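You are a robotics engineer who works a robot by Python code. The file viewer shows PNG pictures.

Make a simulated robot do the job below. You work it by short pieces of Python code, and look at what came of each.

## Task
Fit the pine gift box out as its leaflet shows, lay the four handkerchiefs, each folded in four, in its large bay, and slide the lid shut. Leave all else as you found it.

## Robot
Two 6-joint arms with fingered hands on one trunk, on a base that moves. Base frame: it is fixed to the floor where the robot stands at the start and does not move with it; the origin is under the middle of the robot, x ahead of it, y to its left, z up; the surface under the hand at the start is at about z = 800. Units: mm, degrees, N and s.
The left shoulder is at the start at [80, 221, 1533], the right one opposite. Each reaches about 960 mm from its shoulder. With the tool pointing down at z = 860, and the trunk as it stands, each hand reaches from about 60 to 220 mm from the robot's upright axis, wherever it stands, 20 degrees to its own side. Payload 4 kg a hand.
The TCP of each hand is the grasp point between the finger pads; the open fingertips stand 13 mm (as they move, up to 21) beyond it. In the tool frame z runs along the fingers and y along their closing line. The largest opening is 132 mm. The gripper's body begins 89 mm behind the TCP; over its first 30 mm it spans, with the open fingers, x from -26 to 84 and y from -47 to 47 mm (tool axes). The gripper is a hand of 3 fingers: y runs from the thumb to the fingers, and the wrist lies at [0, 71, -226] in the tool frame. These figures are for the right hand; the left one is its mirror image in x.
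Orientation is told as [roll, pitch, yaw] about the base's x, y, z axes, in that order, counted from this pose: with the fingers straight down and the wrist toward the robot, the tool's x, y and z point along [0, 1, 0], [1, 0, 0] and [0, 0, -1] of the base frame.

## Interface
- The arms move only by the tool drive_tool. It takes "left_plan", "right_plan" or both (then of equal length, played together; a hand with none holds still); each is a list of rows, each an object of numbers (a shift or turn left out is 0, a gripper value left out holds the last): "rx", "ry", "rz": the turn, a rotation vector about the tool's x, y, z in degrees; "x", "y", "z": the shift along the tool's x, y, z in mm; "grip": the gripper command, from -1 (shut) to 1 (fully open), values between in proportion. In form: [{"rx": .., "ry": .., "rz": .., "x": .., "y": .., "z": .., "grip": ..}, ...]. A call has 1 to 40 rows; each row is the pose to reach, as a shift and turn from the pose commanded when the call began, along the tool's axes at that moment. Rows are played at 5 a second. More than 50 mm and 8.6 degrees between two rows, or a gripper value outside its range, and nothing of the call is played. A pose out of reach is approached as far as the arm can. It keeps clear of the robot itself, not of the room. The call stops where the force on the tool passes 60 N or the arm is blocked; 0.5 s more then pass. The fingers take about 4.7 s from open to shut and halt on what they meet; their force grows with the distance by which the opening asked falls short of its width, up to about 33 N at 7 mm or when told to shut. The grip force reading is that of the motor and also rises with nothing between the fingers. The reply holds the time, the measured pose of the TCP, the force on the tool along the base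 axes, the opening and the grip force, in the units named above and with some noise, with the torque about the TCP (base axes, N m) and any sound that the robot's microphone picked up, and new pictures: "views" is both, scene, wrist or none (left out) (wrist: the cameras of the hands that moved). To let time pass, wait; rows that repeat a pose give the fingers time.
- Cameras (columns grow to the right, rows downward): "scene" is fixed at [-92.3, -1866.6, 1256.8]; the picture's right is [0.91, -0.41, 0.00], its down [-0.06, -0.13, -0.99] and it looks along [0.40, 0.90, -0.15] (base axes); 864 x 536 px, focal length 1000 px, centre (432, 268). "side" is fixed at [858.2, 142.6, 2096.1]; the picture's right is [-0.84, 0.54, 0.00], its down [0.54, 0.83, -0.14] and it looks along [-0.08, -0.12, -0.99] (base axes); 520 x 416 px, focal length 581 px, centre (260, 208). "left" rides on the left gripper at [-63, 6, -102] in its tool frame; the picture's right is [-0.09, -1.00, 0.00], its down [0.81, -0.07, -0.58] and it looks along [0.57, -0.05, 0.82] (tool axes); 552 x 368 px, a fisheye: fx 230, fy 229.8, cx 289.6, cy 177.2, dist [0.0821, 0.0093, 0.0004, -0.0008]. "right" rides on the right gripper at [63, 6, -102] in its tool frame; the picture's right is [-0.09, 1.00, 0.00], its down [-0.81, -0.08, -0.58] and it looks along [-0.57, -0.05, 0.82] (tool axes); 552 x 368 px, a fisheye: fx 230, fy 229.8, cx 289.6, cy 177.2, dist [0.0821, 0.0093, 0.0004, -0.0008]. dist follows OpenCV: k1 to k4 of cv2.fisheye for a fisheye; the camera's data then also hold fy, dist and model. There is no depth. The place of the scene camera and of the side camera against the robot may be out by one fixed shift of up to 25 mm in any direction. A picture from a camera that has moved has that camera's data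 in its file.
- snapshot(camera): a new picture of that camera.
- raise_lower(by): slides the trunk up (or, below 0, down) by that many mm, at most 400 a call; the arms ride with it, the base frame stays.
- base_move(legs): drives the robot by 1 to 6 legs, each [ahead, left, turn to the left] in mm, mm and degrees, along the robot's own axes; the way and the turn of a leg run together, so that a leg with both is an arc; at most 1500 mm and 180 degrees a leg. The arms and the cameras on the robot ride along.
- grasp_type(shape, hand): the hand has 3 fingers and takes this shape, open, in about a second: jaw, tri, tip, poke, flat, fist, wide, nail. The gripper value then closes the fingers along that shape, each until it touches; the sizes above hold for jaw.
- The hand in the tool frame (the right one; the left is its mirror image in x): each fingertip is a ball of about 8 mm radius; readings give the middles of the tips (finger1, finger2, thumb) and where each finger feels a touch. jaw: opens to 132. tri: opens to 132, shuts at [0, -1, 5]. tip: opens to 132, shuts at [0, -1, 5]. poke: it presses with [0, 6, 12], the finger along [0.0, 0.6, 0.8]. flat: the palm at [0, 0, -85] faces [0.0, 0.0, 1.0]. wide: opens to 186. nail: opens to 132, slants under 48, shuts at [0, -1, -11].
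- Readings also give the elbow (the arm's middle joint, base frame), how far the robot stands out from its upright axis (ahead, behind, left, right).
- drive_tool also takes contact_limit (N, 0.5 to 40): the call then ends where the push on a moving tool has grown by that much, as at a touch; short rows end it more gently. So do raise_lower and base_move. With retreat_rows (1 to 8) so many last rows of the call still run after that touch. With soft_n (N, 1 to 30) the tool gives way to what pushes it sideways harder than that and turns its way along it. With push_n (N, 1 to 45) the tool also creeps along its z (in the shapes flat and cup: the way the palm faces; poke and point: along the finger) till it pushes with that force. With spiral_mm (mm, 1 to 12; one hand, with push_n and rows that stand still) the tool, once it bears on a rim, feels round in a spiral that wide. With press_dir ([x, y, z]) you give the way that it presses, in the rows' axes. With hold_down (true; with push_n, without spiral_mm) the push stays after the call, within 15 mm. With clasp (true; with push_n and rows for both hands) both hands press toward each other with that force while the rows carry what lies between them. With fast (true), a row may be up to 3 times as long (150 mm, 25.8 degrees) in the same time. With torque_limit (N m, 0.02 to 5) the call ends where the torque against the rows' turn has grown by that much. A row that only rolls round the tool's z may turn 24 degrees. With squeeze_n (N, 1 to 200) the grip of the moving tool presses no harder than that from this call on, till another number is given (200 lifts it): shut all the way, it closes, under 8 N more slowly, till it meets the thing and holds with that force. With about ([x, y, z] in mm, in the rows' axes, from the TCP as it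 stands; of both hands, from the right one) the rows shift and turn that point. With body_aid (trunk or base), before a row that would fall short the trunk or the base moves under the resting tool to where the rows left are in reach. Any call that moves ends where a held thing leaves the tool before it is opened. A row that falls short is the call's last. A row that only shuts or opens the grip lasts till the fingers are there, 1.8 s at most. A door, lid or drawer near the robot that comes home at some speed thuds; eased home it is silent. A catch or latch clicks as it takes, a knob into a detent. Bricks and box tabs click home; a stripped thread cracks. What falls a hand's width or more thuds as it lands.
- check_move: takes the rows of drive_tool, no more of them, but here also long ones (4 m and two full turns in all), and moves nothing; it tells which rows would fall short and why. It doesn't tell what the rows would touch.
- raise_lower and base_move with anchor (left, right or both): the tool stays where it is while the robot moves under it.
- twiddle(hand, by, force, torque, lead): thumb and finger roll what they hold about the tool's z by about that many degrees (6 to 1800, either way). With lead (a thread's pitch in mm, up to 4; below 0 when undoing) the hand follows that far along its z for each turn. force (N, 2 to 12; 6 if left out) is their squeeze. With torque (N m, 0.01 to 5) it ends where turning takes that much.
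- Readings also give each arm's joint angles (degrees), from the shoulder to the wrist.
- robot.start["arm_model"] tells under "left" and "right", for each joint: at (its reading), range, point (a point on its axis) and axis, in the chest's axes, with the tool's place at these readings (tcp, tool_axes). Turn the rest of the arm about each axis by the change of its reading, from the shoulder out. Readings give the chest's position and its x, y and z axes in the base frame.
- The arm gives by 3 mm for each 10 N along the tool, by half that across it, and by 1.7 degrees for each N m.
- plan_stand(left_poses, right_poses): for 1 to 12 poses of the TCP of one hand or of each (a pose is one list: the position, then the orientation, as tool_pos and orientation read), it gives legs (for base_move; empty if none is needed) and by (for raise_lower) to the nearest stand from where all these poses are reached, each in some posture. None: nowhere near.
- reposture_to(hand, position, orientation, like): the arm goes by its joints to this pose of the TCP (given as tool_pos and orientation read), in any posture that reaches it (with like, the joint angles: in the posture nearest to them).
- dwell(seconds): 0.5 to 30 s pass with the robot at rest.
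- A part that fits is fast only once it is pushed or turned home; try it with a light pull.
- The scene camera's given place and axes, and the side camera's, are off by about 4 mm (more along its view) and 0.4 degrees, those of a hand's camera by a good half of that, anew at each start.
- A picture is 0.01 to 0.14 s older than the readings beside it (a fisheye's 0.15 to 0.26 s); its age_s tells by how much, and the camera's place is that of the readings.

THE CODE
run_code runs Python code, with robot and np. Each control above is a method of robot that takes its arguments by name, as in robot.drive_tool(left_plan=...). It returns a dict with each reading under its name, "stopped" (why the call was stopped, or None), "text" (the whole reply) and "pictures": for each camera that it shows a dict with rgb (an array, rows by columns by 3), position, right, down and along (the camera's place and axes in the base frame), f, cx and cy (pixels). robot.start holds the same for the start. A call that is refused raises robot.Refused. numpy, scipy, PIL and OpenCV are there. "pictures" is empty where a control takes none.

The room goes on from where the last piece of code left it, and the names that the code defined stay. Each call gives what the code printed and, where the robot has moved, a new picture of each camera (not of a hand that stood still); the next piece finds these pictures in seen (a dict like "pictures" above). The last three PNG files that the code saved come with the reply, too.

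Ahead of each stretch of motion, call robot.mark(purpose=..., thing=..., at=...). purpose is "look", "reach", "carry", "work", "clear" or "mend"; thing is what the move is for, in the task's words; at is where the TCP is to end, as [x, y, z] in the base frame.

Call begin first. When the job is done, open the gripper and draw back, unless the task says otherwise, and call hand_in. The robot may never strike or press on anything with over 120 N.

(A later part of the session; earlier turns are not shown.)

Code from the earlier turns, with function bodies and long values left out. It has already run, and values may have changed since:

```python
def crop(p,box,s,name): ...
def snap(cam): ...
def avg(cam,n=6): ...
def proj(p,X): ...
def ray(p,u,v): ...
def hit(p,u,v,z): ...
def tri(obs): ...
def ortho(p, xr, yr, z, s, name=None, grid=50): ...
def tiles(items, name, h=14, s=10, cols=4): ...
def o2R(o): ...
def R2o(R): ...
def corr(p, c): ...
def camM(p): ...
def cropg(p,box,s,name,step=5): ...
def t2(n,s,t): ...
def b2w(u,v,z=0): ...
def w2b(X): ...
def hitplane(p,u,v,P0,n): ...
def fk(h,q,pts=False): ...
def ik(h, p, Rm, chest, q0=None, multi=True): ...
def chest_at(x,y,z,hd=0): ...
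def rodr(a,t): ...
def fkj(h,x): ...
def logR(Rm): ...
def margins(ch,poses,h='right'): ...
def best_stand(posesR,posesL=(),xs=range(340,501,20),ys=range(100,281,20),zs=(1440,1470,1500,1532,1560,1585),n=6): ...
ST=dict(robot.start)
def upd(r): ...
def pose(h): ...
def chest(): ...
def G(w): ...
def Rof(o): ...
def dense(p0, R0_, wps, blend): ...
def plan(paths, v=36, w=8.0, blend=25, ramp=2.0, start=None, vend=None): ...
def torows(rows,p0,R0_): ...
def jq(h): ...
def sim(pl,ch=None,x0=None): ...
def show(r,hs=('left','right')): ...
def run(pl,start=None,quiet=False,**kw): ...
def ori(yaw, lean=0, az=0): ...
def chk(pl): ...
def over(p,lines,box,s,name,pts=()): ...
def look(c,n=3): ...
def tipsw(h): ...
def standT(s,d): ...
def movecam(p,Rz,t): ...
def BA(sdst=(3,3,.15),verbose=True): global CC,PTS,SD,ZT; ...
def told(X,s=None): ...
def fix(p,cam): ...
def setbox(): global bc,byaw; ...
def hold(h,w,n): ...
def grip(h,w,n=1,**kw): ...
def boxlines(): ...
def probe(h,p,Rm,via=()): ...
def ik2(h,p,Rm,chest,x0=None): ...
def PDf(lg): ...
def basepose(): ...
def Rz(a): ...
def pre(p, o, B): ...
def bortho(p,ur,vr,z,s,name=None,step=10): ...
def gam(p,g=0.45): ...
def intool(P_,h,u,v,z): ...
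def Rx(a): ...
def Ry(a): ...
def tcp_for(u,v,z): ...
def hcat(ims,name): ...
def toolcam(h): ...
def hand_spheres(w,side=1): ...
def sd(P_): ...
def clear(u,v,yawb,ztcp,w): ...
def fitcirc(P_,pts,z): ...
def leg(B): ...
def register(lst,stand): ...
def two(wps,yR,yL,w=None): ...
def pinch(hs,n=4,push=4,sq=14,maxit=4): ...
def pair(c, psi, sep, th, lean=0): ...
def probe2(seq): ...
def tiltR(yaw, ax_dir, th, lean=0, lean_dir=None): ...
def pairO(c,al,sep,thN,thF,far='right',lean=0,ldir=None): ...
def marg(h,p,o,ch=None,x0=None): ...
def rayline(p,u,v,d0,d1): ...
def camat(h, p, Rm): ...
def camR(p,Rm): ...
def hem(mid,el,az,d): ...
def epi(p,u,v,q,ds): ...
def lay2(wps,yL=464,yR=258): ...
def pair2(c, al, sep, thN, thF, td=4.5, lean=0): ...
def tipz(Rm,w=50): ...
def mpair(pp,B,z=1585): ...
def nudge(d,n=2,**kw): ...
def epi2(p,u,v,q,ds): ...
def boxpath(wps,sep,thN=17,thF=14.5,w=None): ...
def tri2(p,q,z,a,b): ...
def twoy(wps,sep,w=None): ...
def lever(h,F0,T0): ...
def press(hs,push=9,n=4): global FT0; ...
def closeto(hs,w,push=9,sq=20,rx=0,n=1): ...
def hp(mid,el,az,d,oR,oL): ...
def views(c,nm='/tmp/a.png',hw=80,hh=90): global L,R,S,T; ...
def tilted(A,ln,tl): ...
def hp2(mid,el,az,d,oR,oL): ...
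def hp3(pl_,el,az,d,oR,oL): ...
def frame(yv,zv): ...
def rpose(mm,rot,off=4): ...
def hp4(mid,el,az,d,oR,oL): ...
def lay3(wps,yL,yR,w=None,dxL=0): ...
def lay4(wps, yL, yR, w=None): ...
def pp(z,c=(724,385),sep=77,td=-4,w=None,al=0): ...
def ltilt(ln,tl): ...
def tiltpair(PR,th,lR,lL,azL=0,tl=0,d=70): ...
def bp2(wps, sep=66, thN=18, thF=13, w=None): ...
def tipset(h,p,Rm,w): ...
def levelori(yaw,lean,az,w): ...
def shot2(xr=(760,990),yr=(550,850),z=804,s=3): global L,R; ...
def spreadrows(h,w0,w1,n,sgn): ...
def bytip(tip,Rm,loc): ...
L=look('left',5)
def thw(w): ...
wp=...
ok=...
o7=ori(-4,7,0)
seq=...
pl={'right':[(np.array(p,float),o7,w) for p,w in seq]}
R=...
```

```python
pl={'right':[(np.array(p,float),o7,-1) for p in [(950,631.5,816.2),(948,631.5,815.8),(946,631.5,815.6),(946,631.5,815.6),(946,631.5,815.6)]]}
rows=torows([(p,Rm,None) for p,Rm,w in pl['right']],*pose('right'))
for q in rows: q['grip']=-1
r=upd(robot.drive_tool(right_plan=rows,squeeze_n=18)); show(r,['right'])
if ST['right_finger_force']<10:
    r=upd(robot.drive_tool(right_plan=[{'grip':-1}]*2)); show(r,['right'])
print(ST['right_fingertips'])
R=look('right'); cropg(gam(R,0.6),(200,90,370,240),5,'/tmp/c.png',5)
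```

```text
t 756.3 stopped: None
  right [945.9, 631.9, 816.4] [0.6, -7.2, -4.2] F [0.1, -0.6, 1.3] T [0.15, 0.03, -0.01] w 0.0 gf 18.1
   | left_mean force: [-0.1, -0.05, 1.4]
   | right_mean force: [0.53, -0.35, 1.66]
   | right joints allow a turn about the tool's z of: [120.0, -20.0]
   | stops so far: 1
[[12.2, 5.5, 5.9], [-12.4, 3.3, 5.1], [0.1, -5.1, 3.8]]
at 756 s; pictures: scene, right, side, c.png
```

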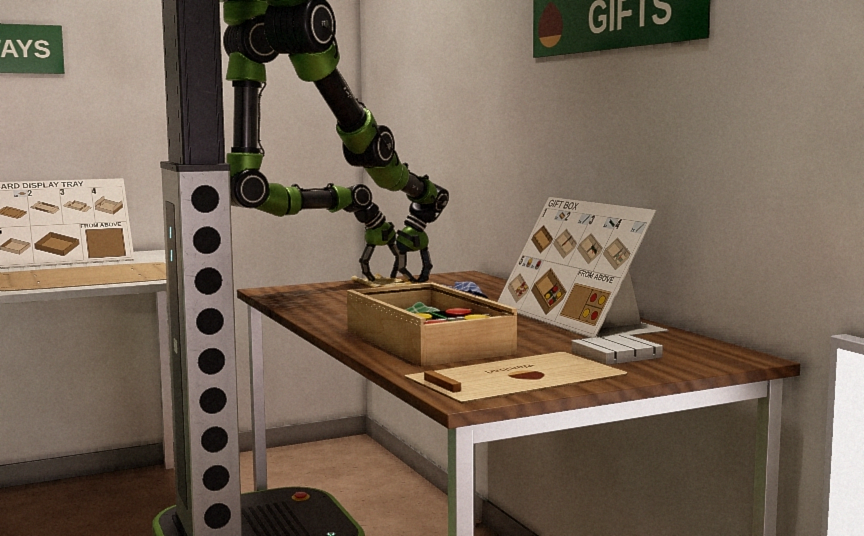

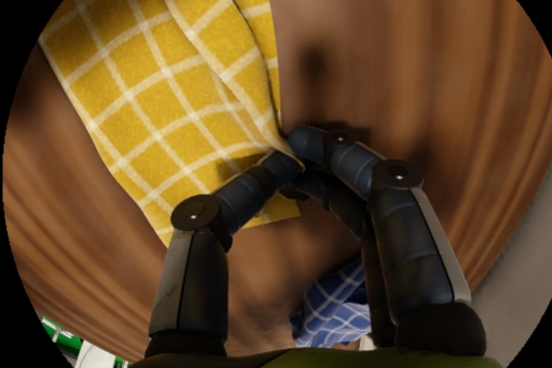

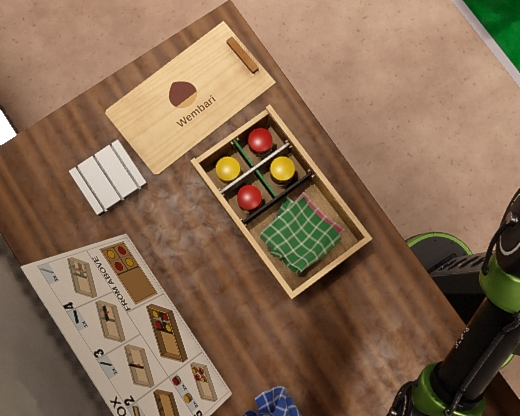

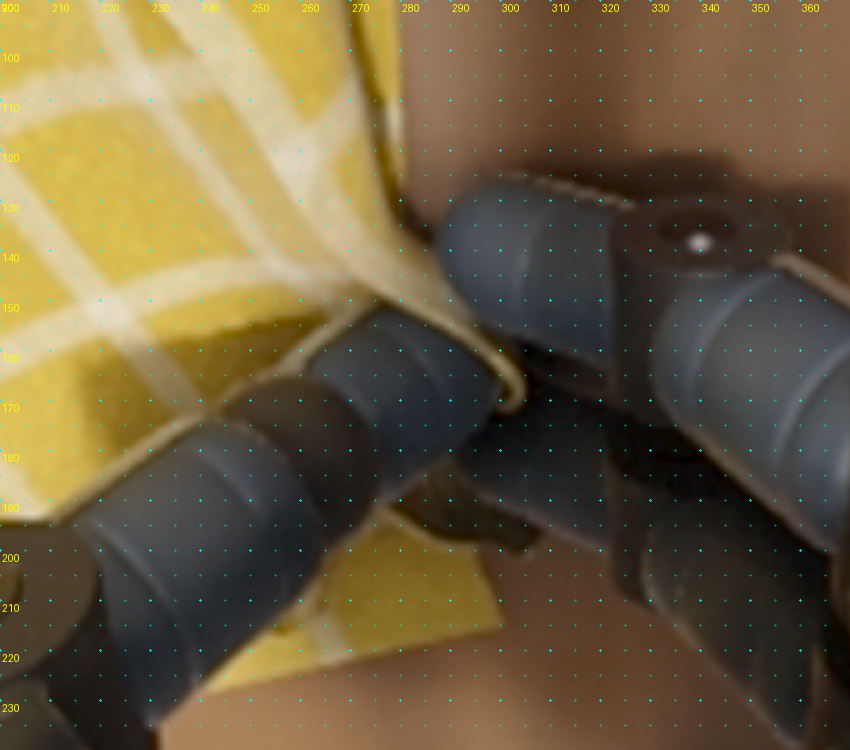

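```python
pl=plan({'right':[((944,636,840),ori(-4,9,0),None),((938,646,878),ori(-2,14,0),None)]},v=[8,12])
if chk(pl):
    r=run(pl); print(ST['right_fingertips']); shot2()
```

```text
right 9 rows; margins [18, 16, 14, 12, 10, 8, 7, 6, 5] end [ -41.   31.   58.   19. -108.   45.] max dj 5
every row is in reach
t 758.7 stopped: None
  right [936.9, 645.4, 877.6] [0.4, -13.9, -1.9] F [-0.7, -1.1, -1.2] T [0.15, -0.13, -0.01] w 0.0 gf 17.7
   | right joints allow a turn about the tool's z of: [120.0, -220.0]
   | stops so far: 1
[[12.1, 2.6, 4.9], [-11.6, 3.8, 5.2], [0.4, -4.3, 3.6]]
at 759 s; pictures: scene, right, side, a.png, b.png
```

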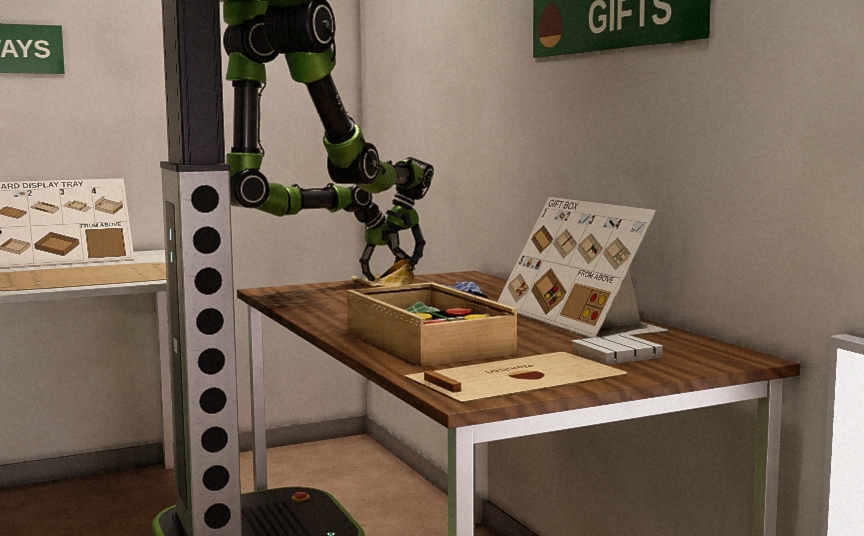

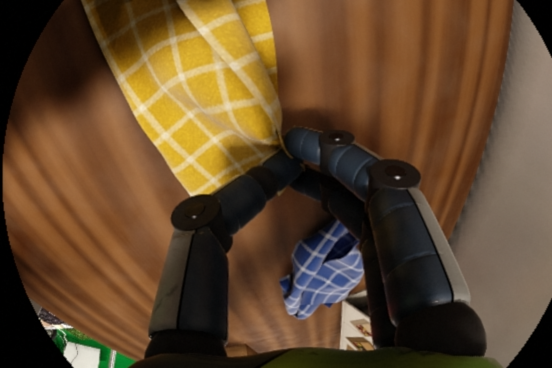

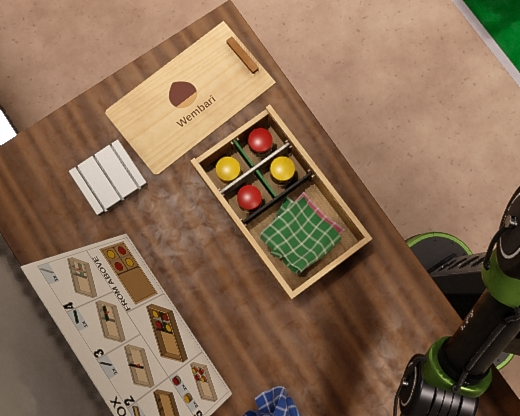

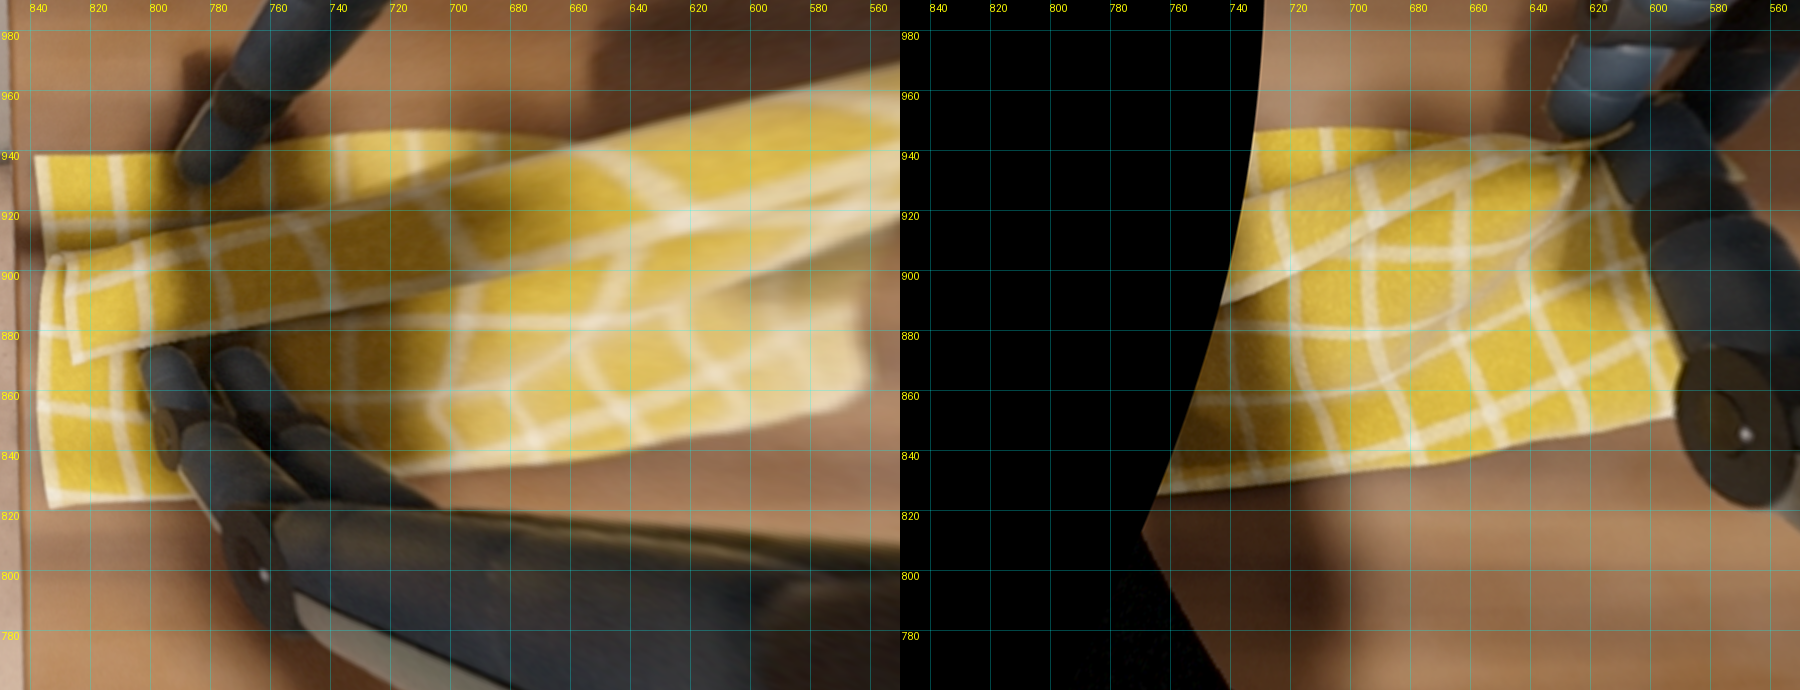

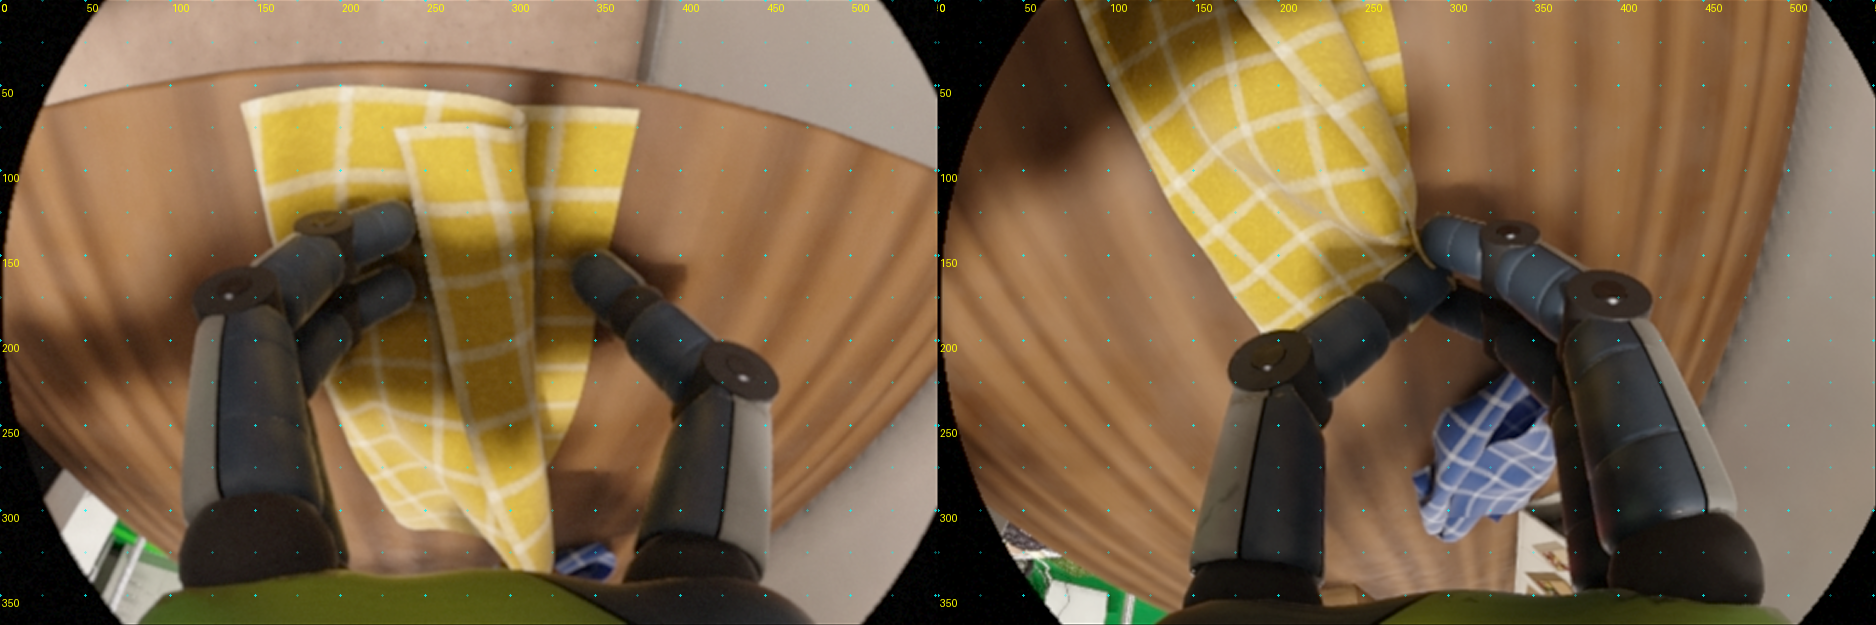

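```python
L=look('left',5);R=look('right',5)
cropg(gam(L,0.6),(200,50,380,340),4.5,'/tmp/a.png',10)
cropg(gam(R,0.7),(130,0,330,180),5.5,'/tmp/b.png',10)
```

```text
at 759 s; pictures: a.png, b.png
```

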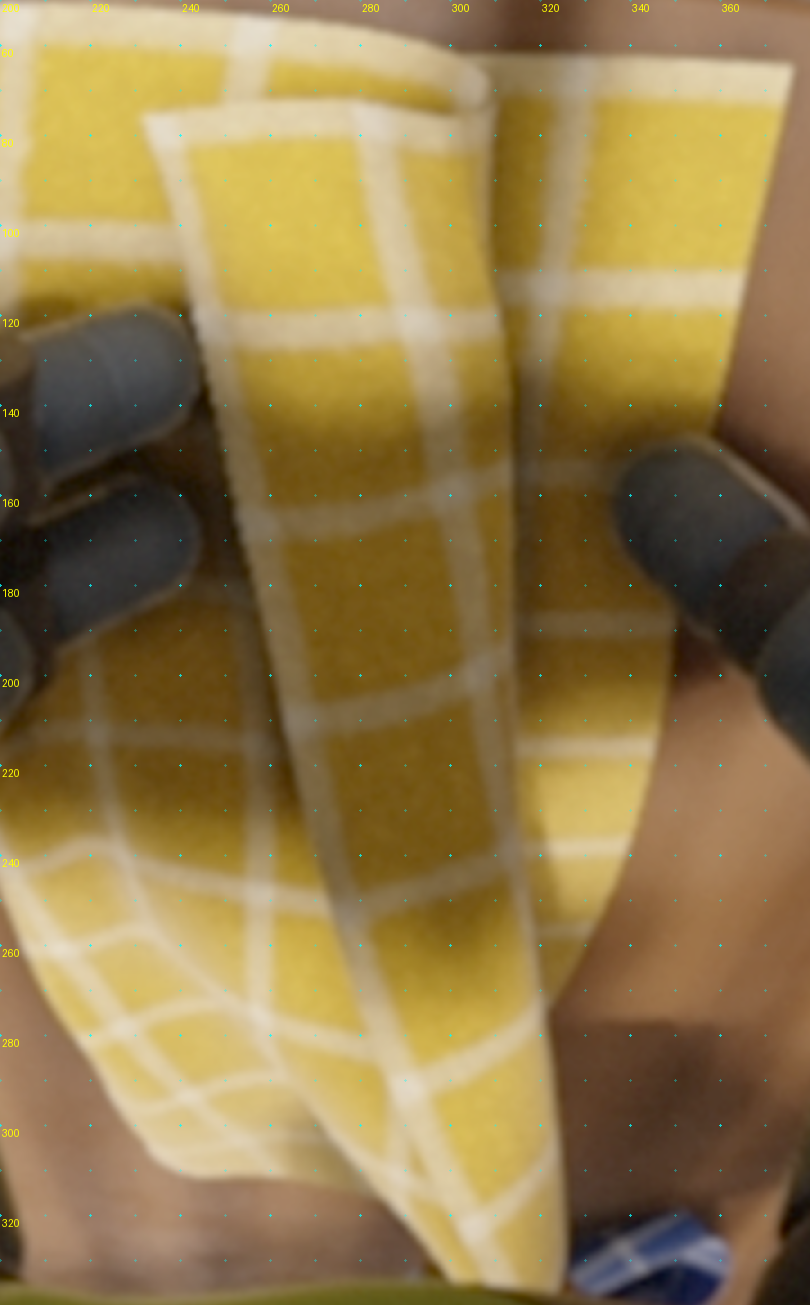

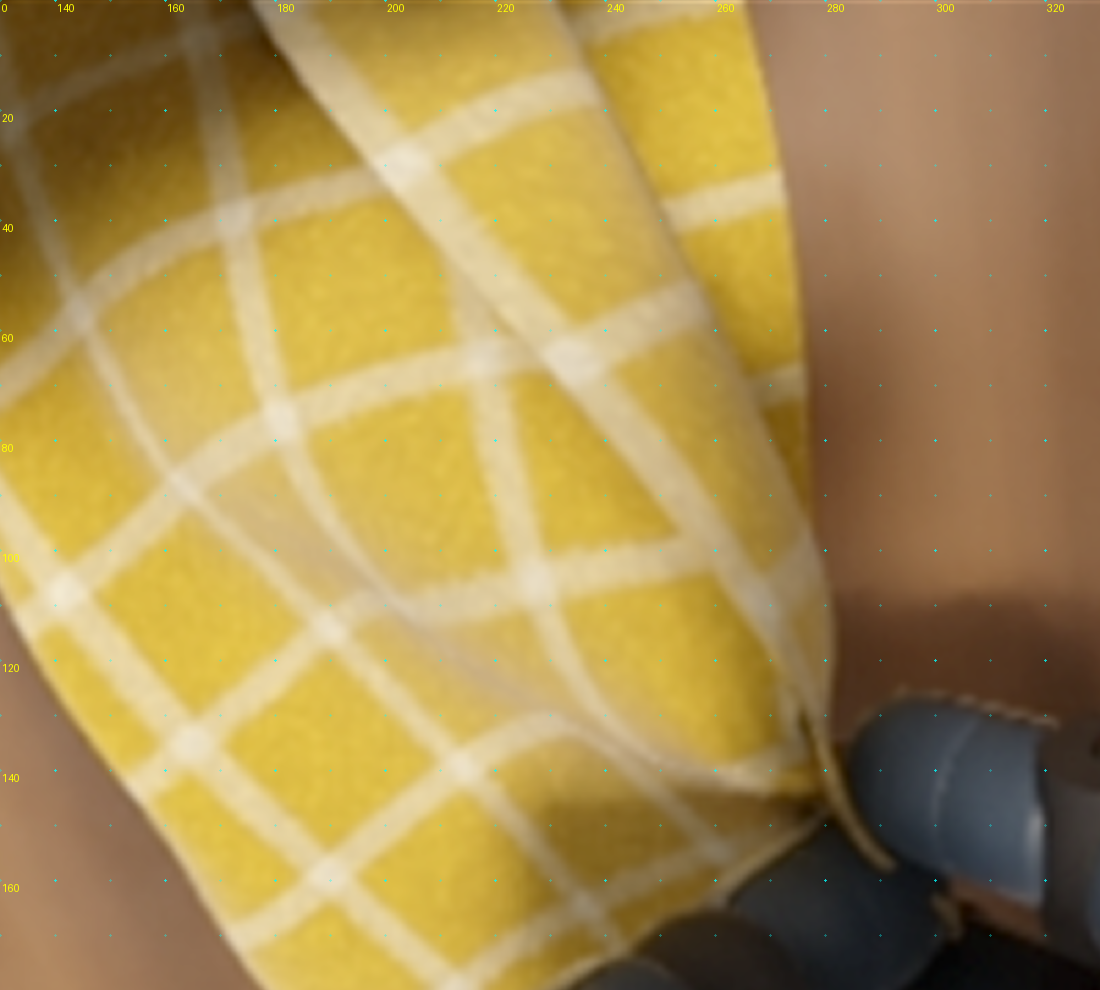

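```python
X5,e=tri([(R,204.5,30),(L,291,292.5)]); print(X5.round(1),e)
X6,e=tri([(R,234,65),(L,306,323)]); print(X6.round(1),e, np.linalg.norm(X5-X6))
def chain(X,uvs,d=25.8):
    out=[]
    for uv in uvs:
        w=ray(L,*uv); o=np.array(L['position']); b=w@(X-o); disc=b*b-((X-o)@(X-o)-d*d)
        s=[b-np.sqrt(max(disc,0)),b+np.sqrt(max(disc,0))]; c=[o+w*t for t in s]; print(uv,[q.round(0) for q in c],round(disc))
        out.append(c)
        X=c[0] if len(out)<0 else min(c,key=lambda q:np.linalg.norm(q-(X+dirn*d)))
    return out
dirn=(X5-X6)/np.linalg.norm(X5-X6)
o=chain(X5,[(278,252),(266,210),(257,167),(248,123),(238,78)])
for k,uv in {'l1c0':(284,77),'l1c1':(294,122),'l1c2':(301,160),'l1c3':(307,200),'crease1':(311,122),'crease2':(314,156)}.items(): print(k,[hit(L,*uv,z)[:2].round(0) for z in (810,816,822,828)])
```

```text
[906.7 716.5 852.4] [array([ 0.1, -0. ]), array([-0.1,  0. ])]
[917.5 697.8 865. ] [array([ 0.7, -0.3]), array([-0.6,  0. ])] 25.032039421431367
(278, 252) [array([898., 731., 832.]), array([898., 731., 832.])] -18
(266, 210) [array([889., 749., 815.]), array([889., 749., 815.])] -71
(257, 167) [array([882., 772., 801.]), array([882., 772., 801.])] -69
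(248, 123) [array([875., 796., 792.]), array([875., 796., 792.])] -64
(238, 78) [array([869., 822., 788.]), array([869., 822., 788.])] -37
l1c0 [array([894., 828.]), array([894., 829.]), array([894., 830.]), array([894., 831.])]
l1c1 [array([901., 806.]), array([900., 808.]), array([900., 811.]), array([899., 813.])]
l1c2 [array([907., 784.]), array([906., 788.]), array([905., 791.]), array([904., 795.])]
l1c3 [array([914., 755.]), array([913., 761.]), array([912., 766.]), array([910., 771.])]
crease1 [array([909., 807.]), array([908., 809.]), array([907., 811.]), array([906., 814.])]
crease2 [array([914., 787.]), array([912., 791.]), array([911., 794.]), array([910., 797.])]
at 759 s; pictures: none, as the robot has not moved
```

```python
pl=plan({'right':[((932,646,896),ori(-2,17,0),None)]},v=8); chk(pl); r=run(pl,quiet=True)
def fw(w): return (0,w/2+8,5)
o8=ori(182,7,-90)
wp=[(bytip((867,786,814),ori(180,2,-60),fw(50)),ori(180,2,-60),None),(bytip((872,777,815.5),o8,fw(50)),o8,None),(bytip((894,777,817),o8,fw(50)),o8,None)]
pl=plan({'left':wp},v=[4,6,6],w=3,blend=3,ramp=1)
if chk(pl):
    r=run(pl); print([t.round(1) for t in tipsw('left')],ST['right_fingertips']); shot2()
```

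```text
right 5 rows; margins [5, 5, 4, 3, 3] end [ -42.   28.   66.   17. -110.   47.] max dj 3
every row is in reach
left 8 rows; margins [8, 8, 8, 7, 7, 6, 6, 6] end [ 15.  -6.  96.  17. -53. 164.] max dj 2
every row is in reach
t 762.4 stopped: None
  left [926.5, 778.7, 821.0] [6.9, -0.4, -178.1] F [-0.2, 0.3, -0.9] T [-0.07, -0.05, -0.01] w 50.2 gf 0.0
   | left joints allow a turn about the tool's z of: [110.0, 0.0]
   | stops so far: 1
[array([893.3, 788.5, 814.4]), array([893.3, 765.4, 818. ]), array([960.7, 780.1, 815.9])] [[12.1, 2.6, 4.9], [-11.6, 3.8, 5.2], [0.4, -4.3, 3.6]]
at 762 s; pictures: scene, right, left, side, a.png, b.png
```

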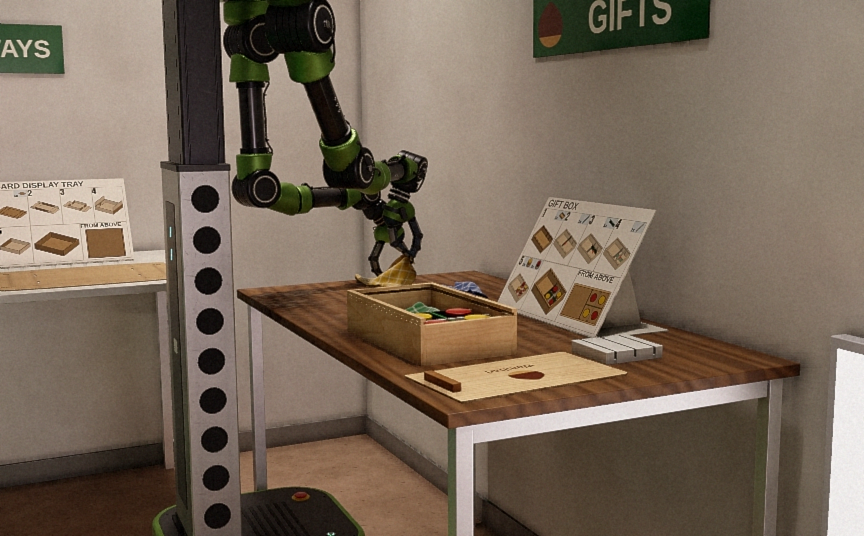

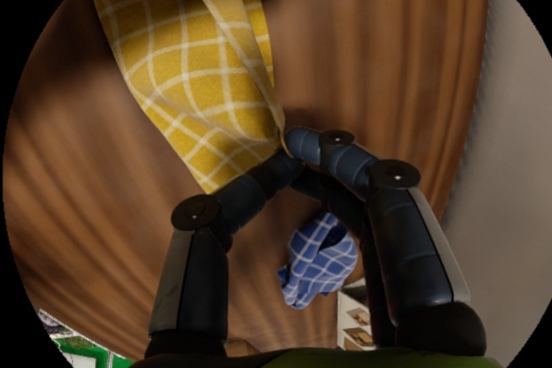

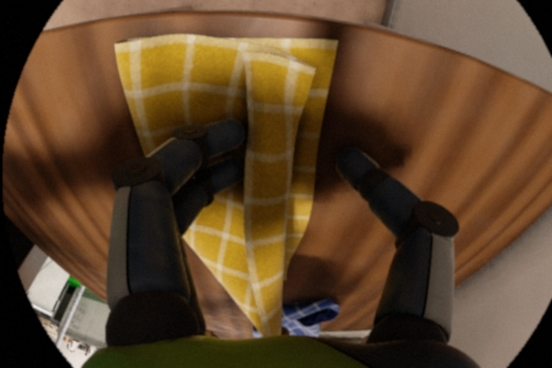

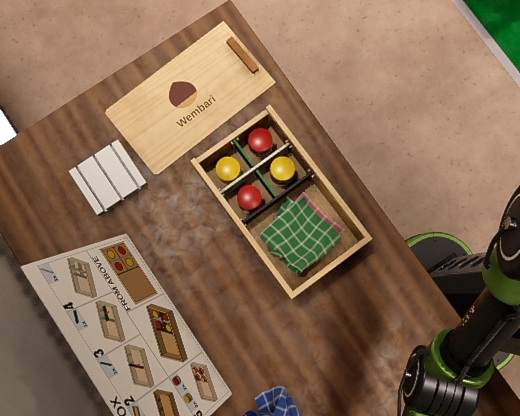

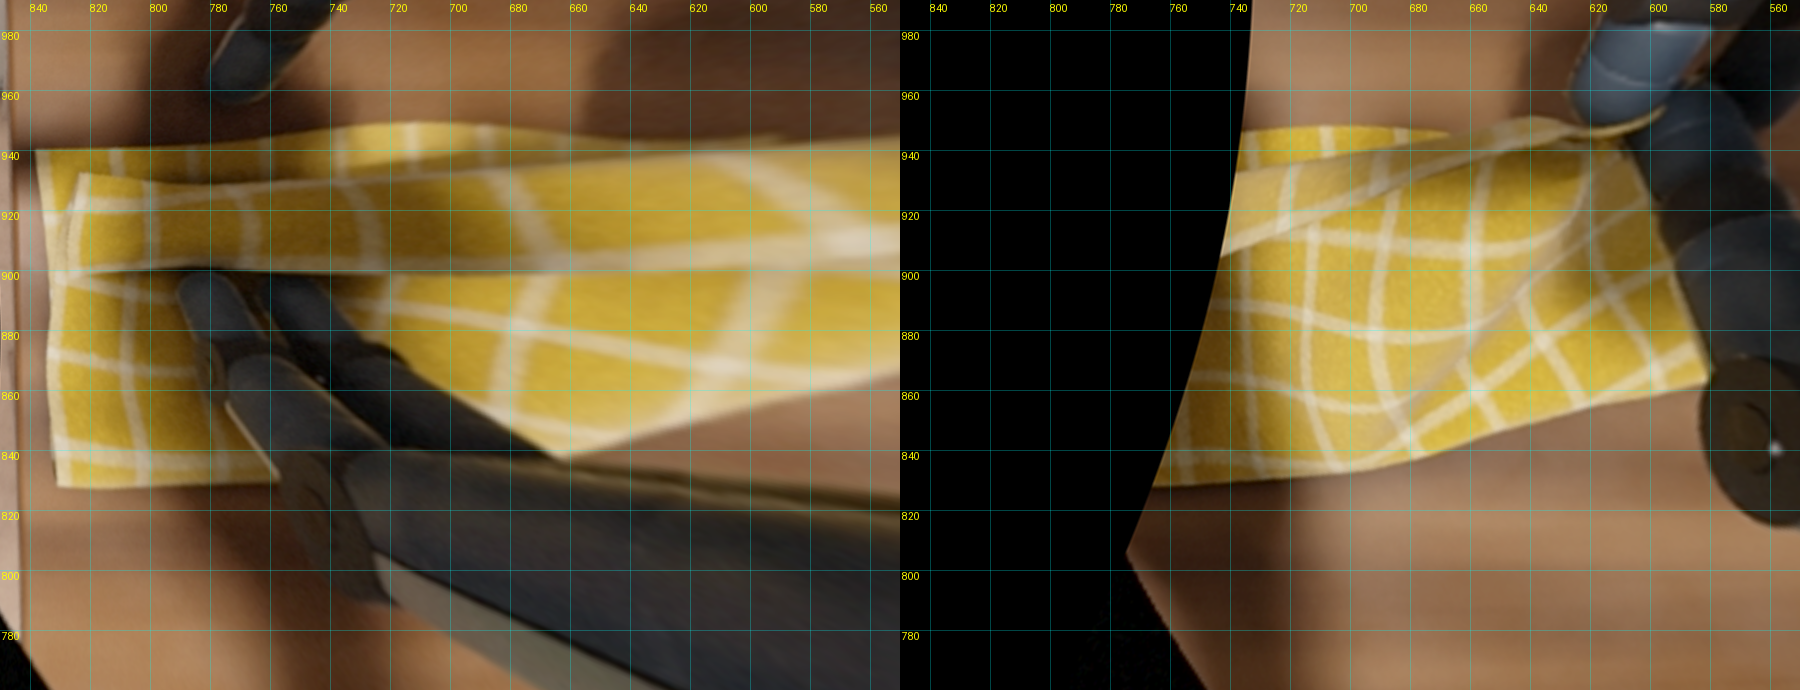

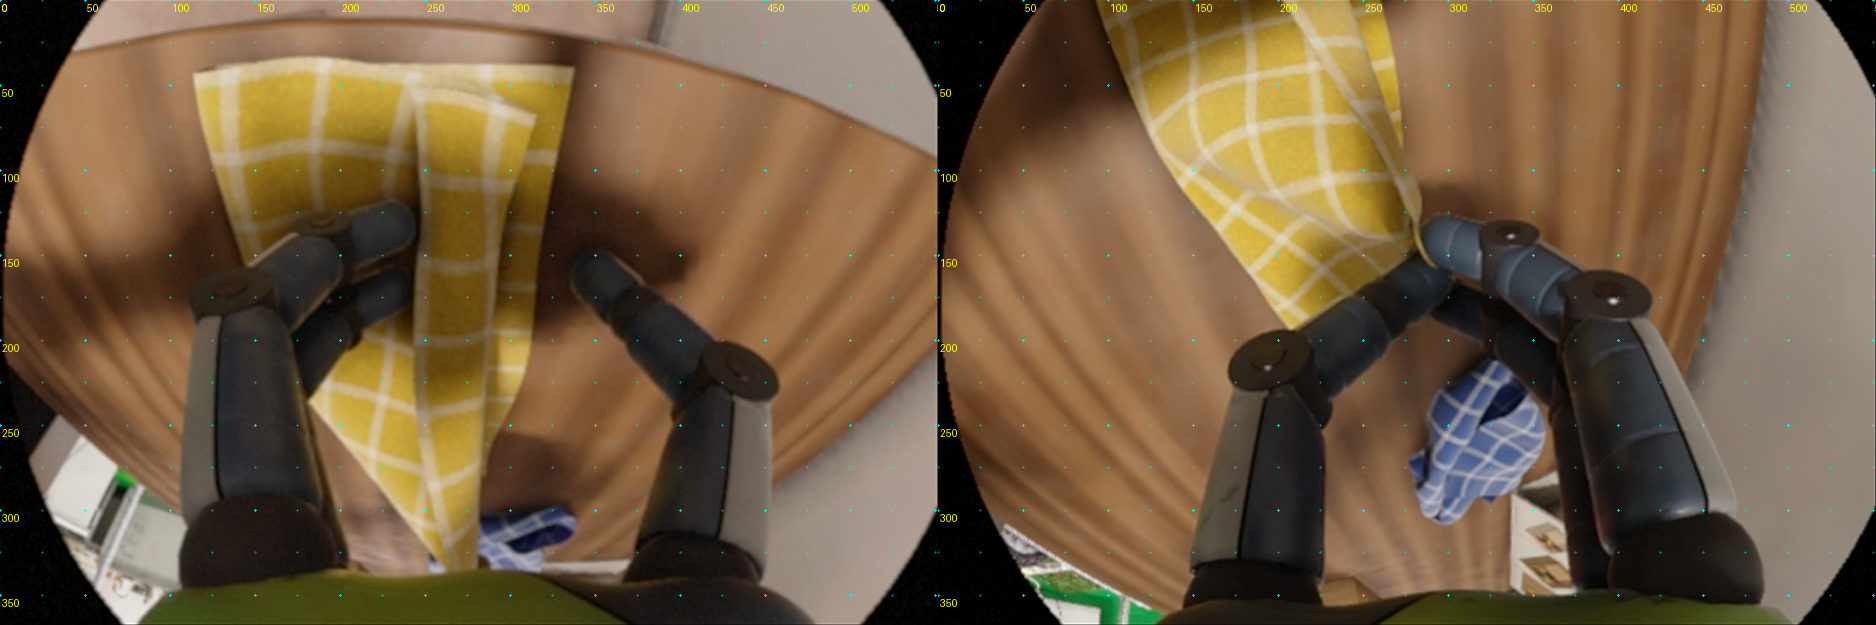

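```python
oL,tL=levelori(106,12,180,20); print(tL.round(1))
pL=np.array([908,784,812.5])-tL[2]; print((pL+tL).round(1))
pl=plan({'left':[((918,783,835),ori(180,7,-90),45),(pL+[0,2,42],ori(135,9,190),20),(pL+[0,0,24],oL,20),(pL+[0,0,9],oL,20)],
         'right':[((933,644,892),ori(-2,17,0),None),((936,638,872),ori(-2,14,0),None),((938,635,862),ori(-2,12,0),None),((938,634,858),ori(-2,12,0),None)]},v=[10,20,16,10],blend=10)
if chk(pl):
    r=run(pl); print([t.round(1) for t in tipsw('left')],ST['right_fingertips']); shot2()
```

```text
[[-17.1  14.1  -0.9]
 [  5.5  20.7  -5.7]
 [  4.  -17.7  -5.7]]
[[886.9 815.8 817.3]
 [909.5 822.4 812.5]
 [908.  784.  812.5]]
left 15 rows; margins [6, 8, 11, 18, 19, 20, 22, 23, 24, 19, 15, 11, 11, 12, 12] end [  20.    8.   81.   35. -101.   94.] max dj 9
right 15 rows; margins [3, 3, 4, 4, 4, 5, 5, 5, 5, 6, 6, 6, 7, 7, 7] end [ -40.   31.   54.   19. -106.   43.] max dj 1
every row is in reach
t 765.9 stopped: None
  left [904.7, 801.6, 826.9] [11.5, -4.7, 105.4] F [-0.9, 0.8, 0.8] T [-0.11, -0.18, 0.05] w 20.2 gf 0.0
  right [938.4, 634.5, 857.8] [0.3, -12.4, -2.4] F [-0.4, -1.2, -0.8] T [0.15, -0.08, 0.0] w 0.0 gf 18.7
   | left joints allow a turn about the tool's z of: [20.0, -70.0]
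   | right joints allow a turn about the tool's z of: [120.0, -220.0]
   | stops so far: 1
[array([910.8, 822.1, 821. ]), array([887.8, 815.6, 826.6]), array([908.5, 784. , 821.6])] [[12.1, 2.6, 4.9], [-11.6, 3.8, 5.2], [0.4, -4.3, 3.6]]
at 766 s; pictures: scene, right, left, side, a.png, b.png
```

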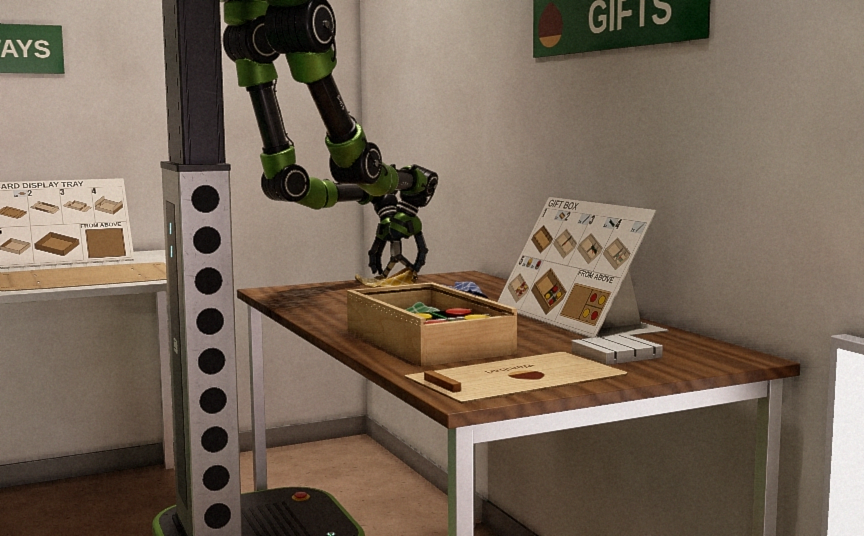

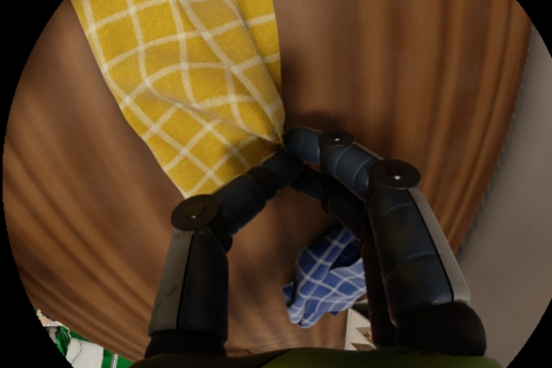

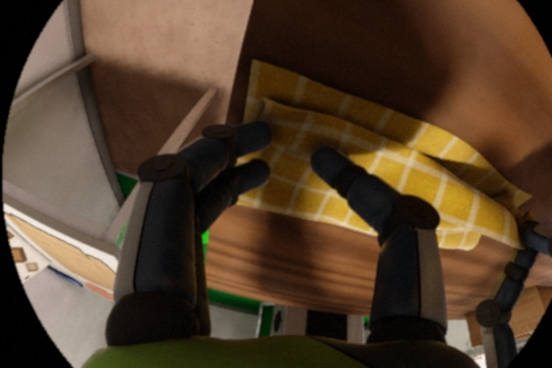

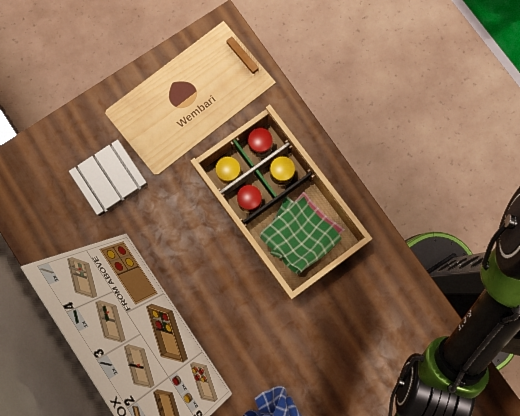

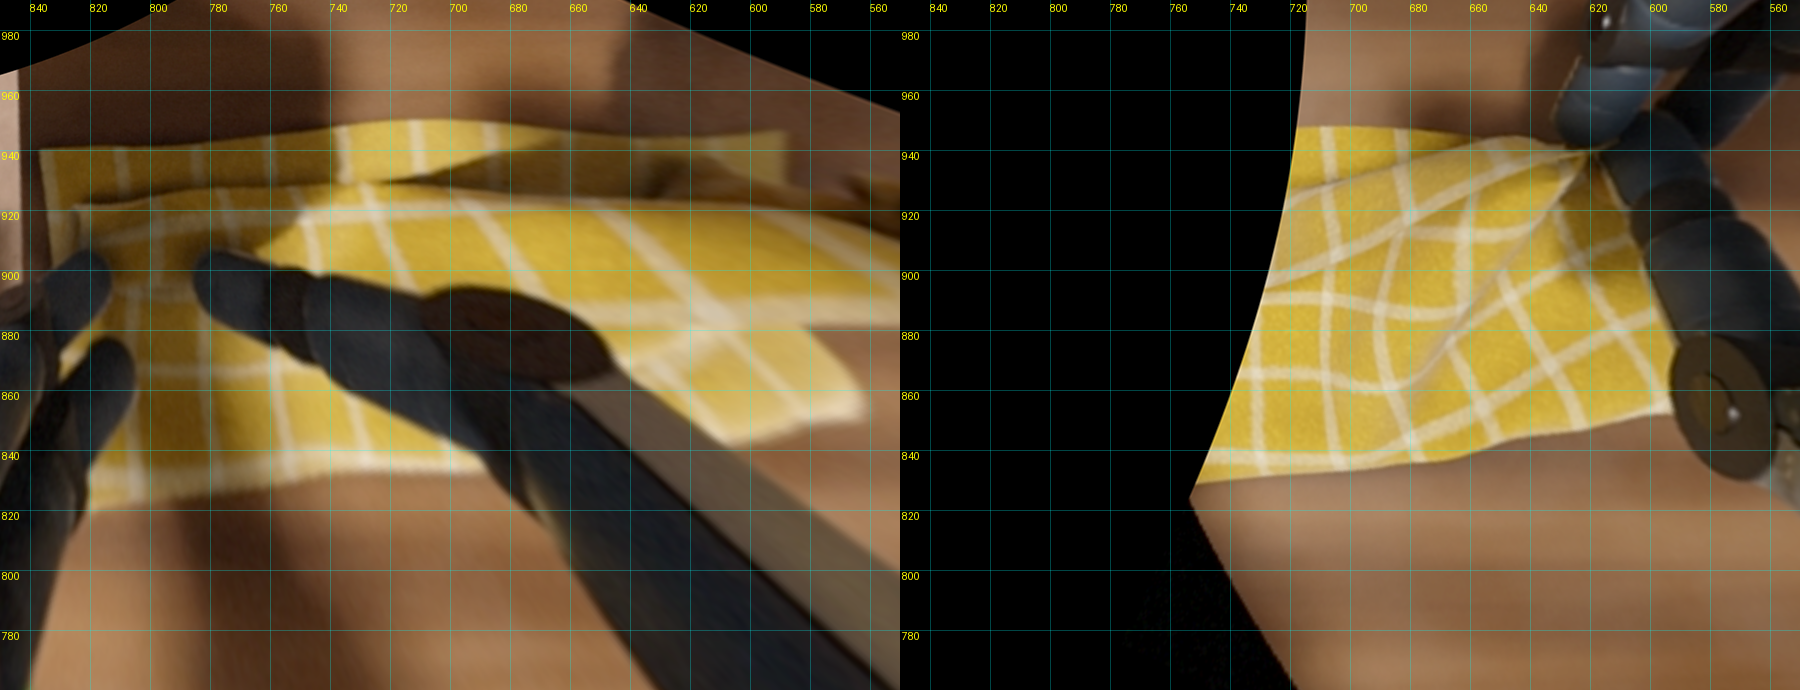

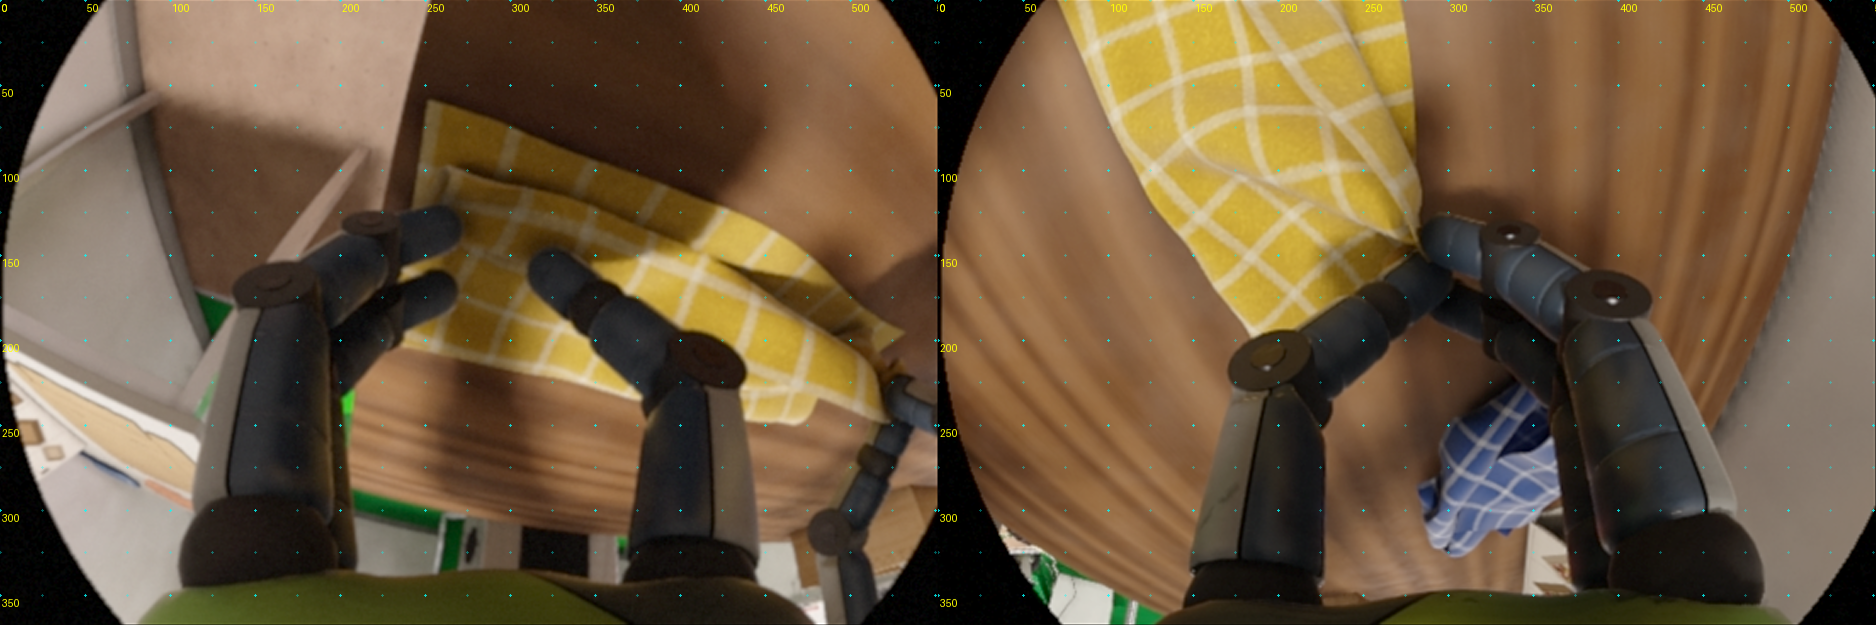

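```python
L=look('left',6)
im=ortho(gam(L,0.5),(860,950),(740,850),811,10,None,10); im.save('/tmp/a.png')
```

```text
at 766 s; pictures: a.png
```

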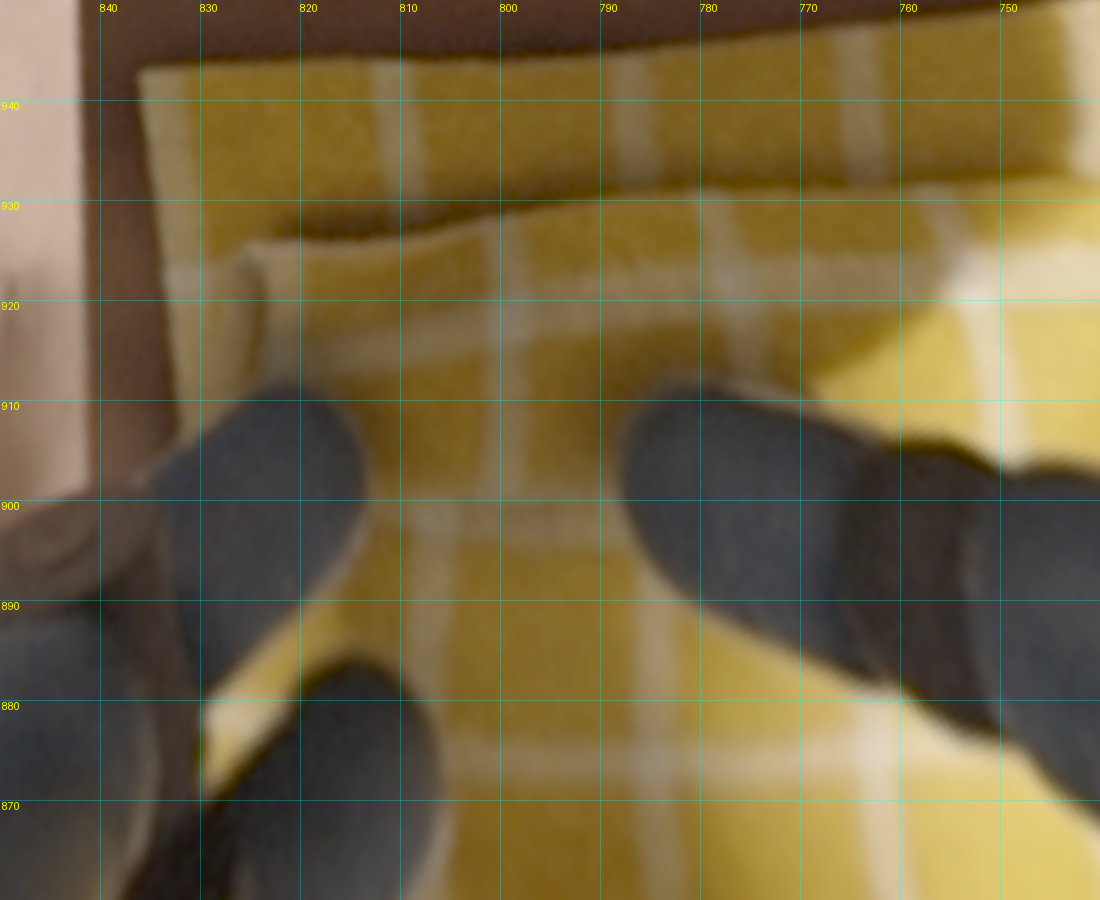

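```python
pL2=pL+[-5.5,-4,0]
pl=plan({'left':[(pL2+[0,0,4],oL,None),(pL2+[0,0,0],oL,None)]},v=5,blend=2,ramp=0.5); r=run(pl,quiet=True)
r=press(['left'],push=6,n=3); print([t.round(1) for t in tipsw('left')])
L=look('left',4); ortho(gam(L,0.5),(860,950),(740,850),804,8,'/tmp/a.png',10)
```

```text
left z 816.5 Fz, lever x, lever y(+fingers) (6.7, 0, -14) [None, None, [-5.1, -19.2, 14.7]] [[-12.6, 17.6, 5.0], [12.0, 17.9, 4.2], [0.2, -18.4, 3.9]]
[array([904.3, 818.1, 810.7]), array([881.3, 811.6, 816.4]), array([902. , 780. , 811.1])]
at 768 s; pictures: scene, left, side, a.png
```

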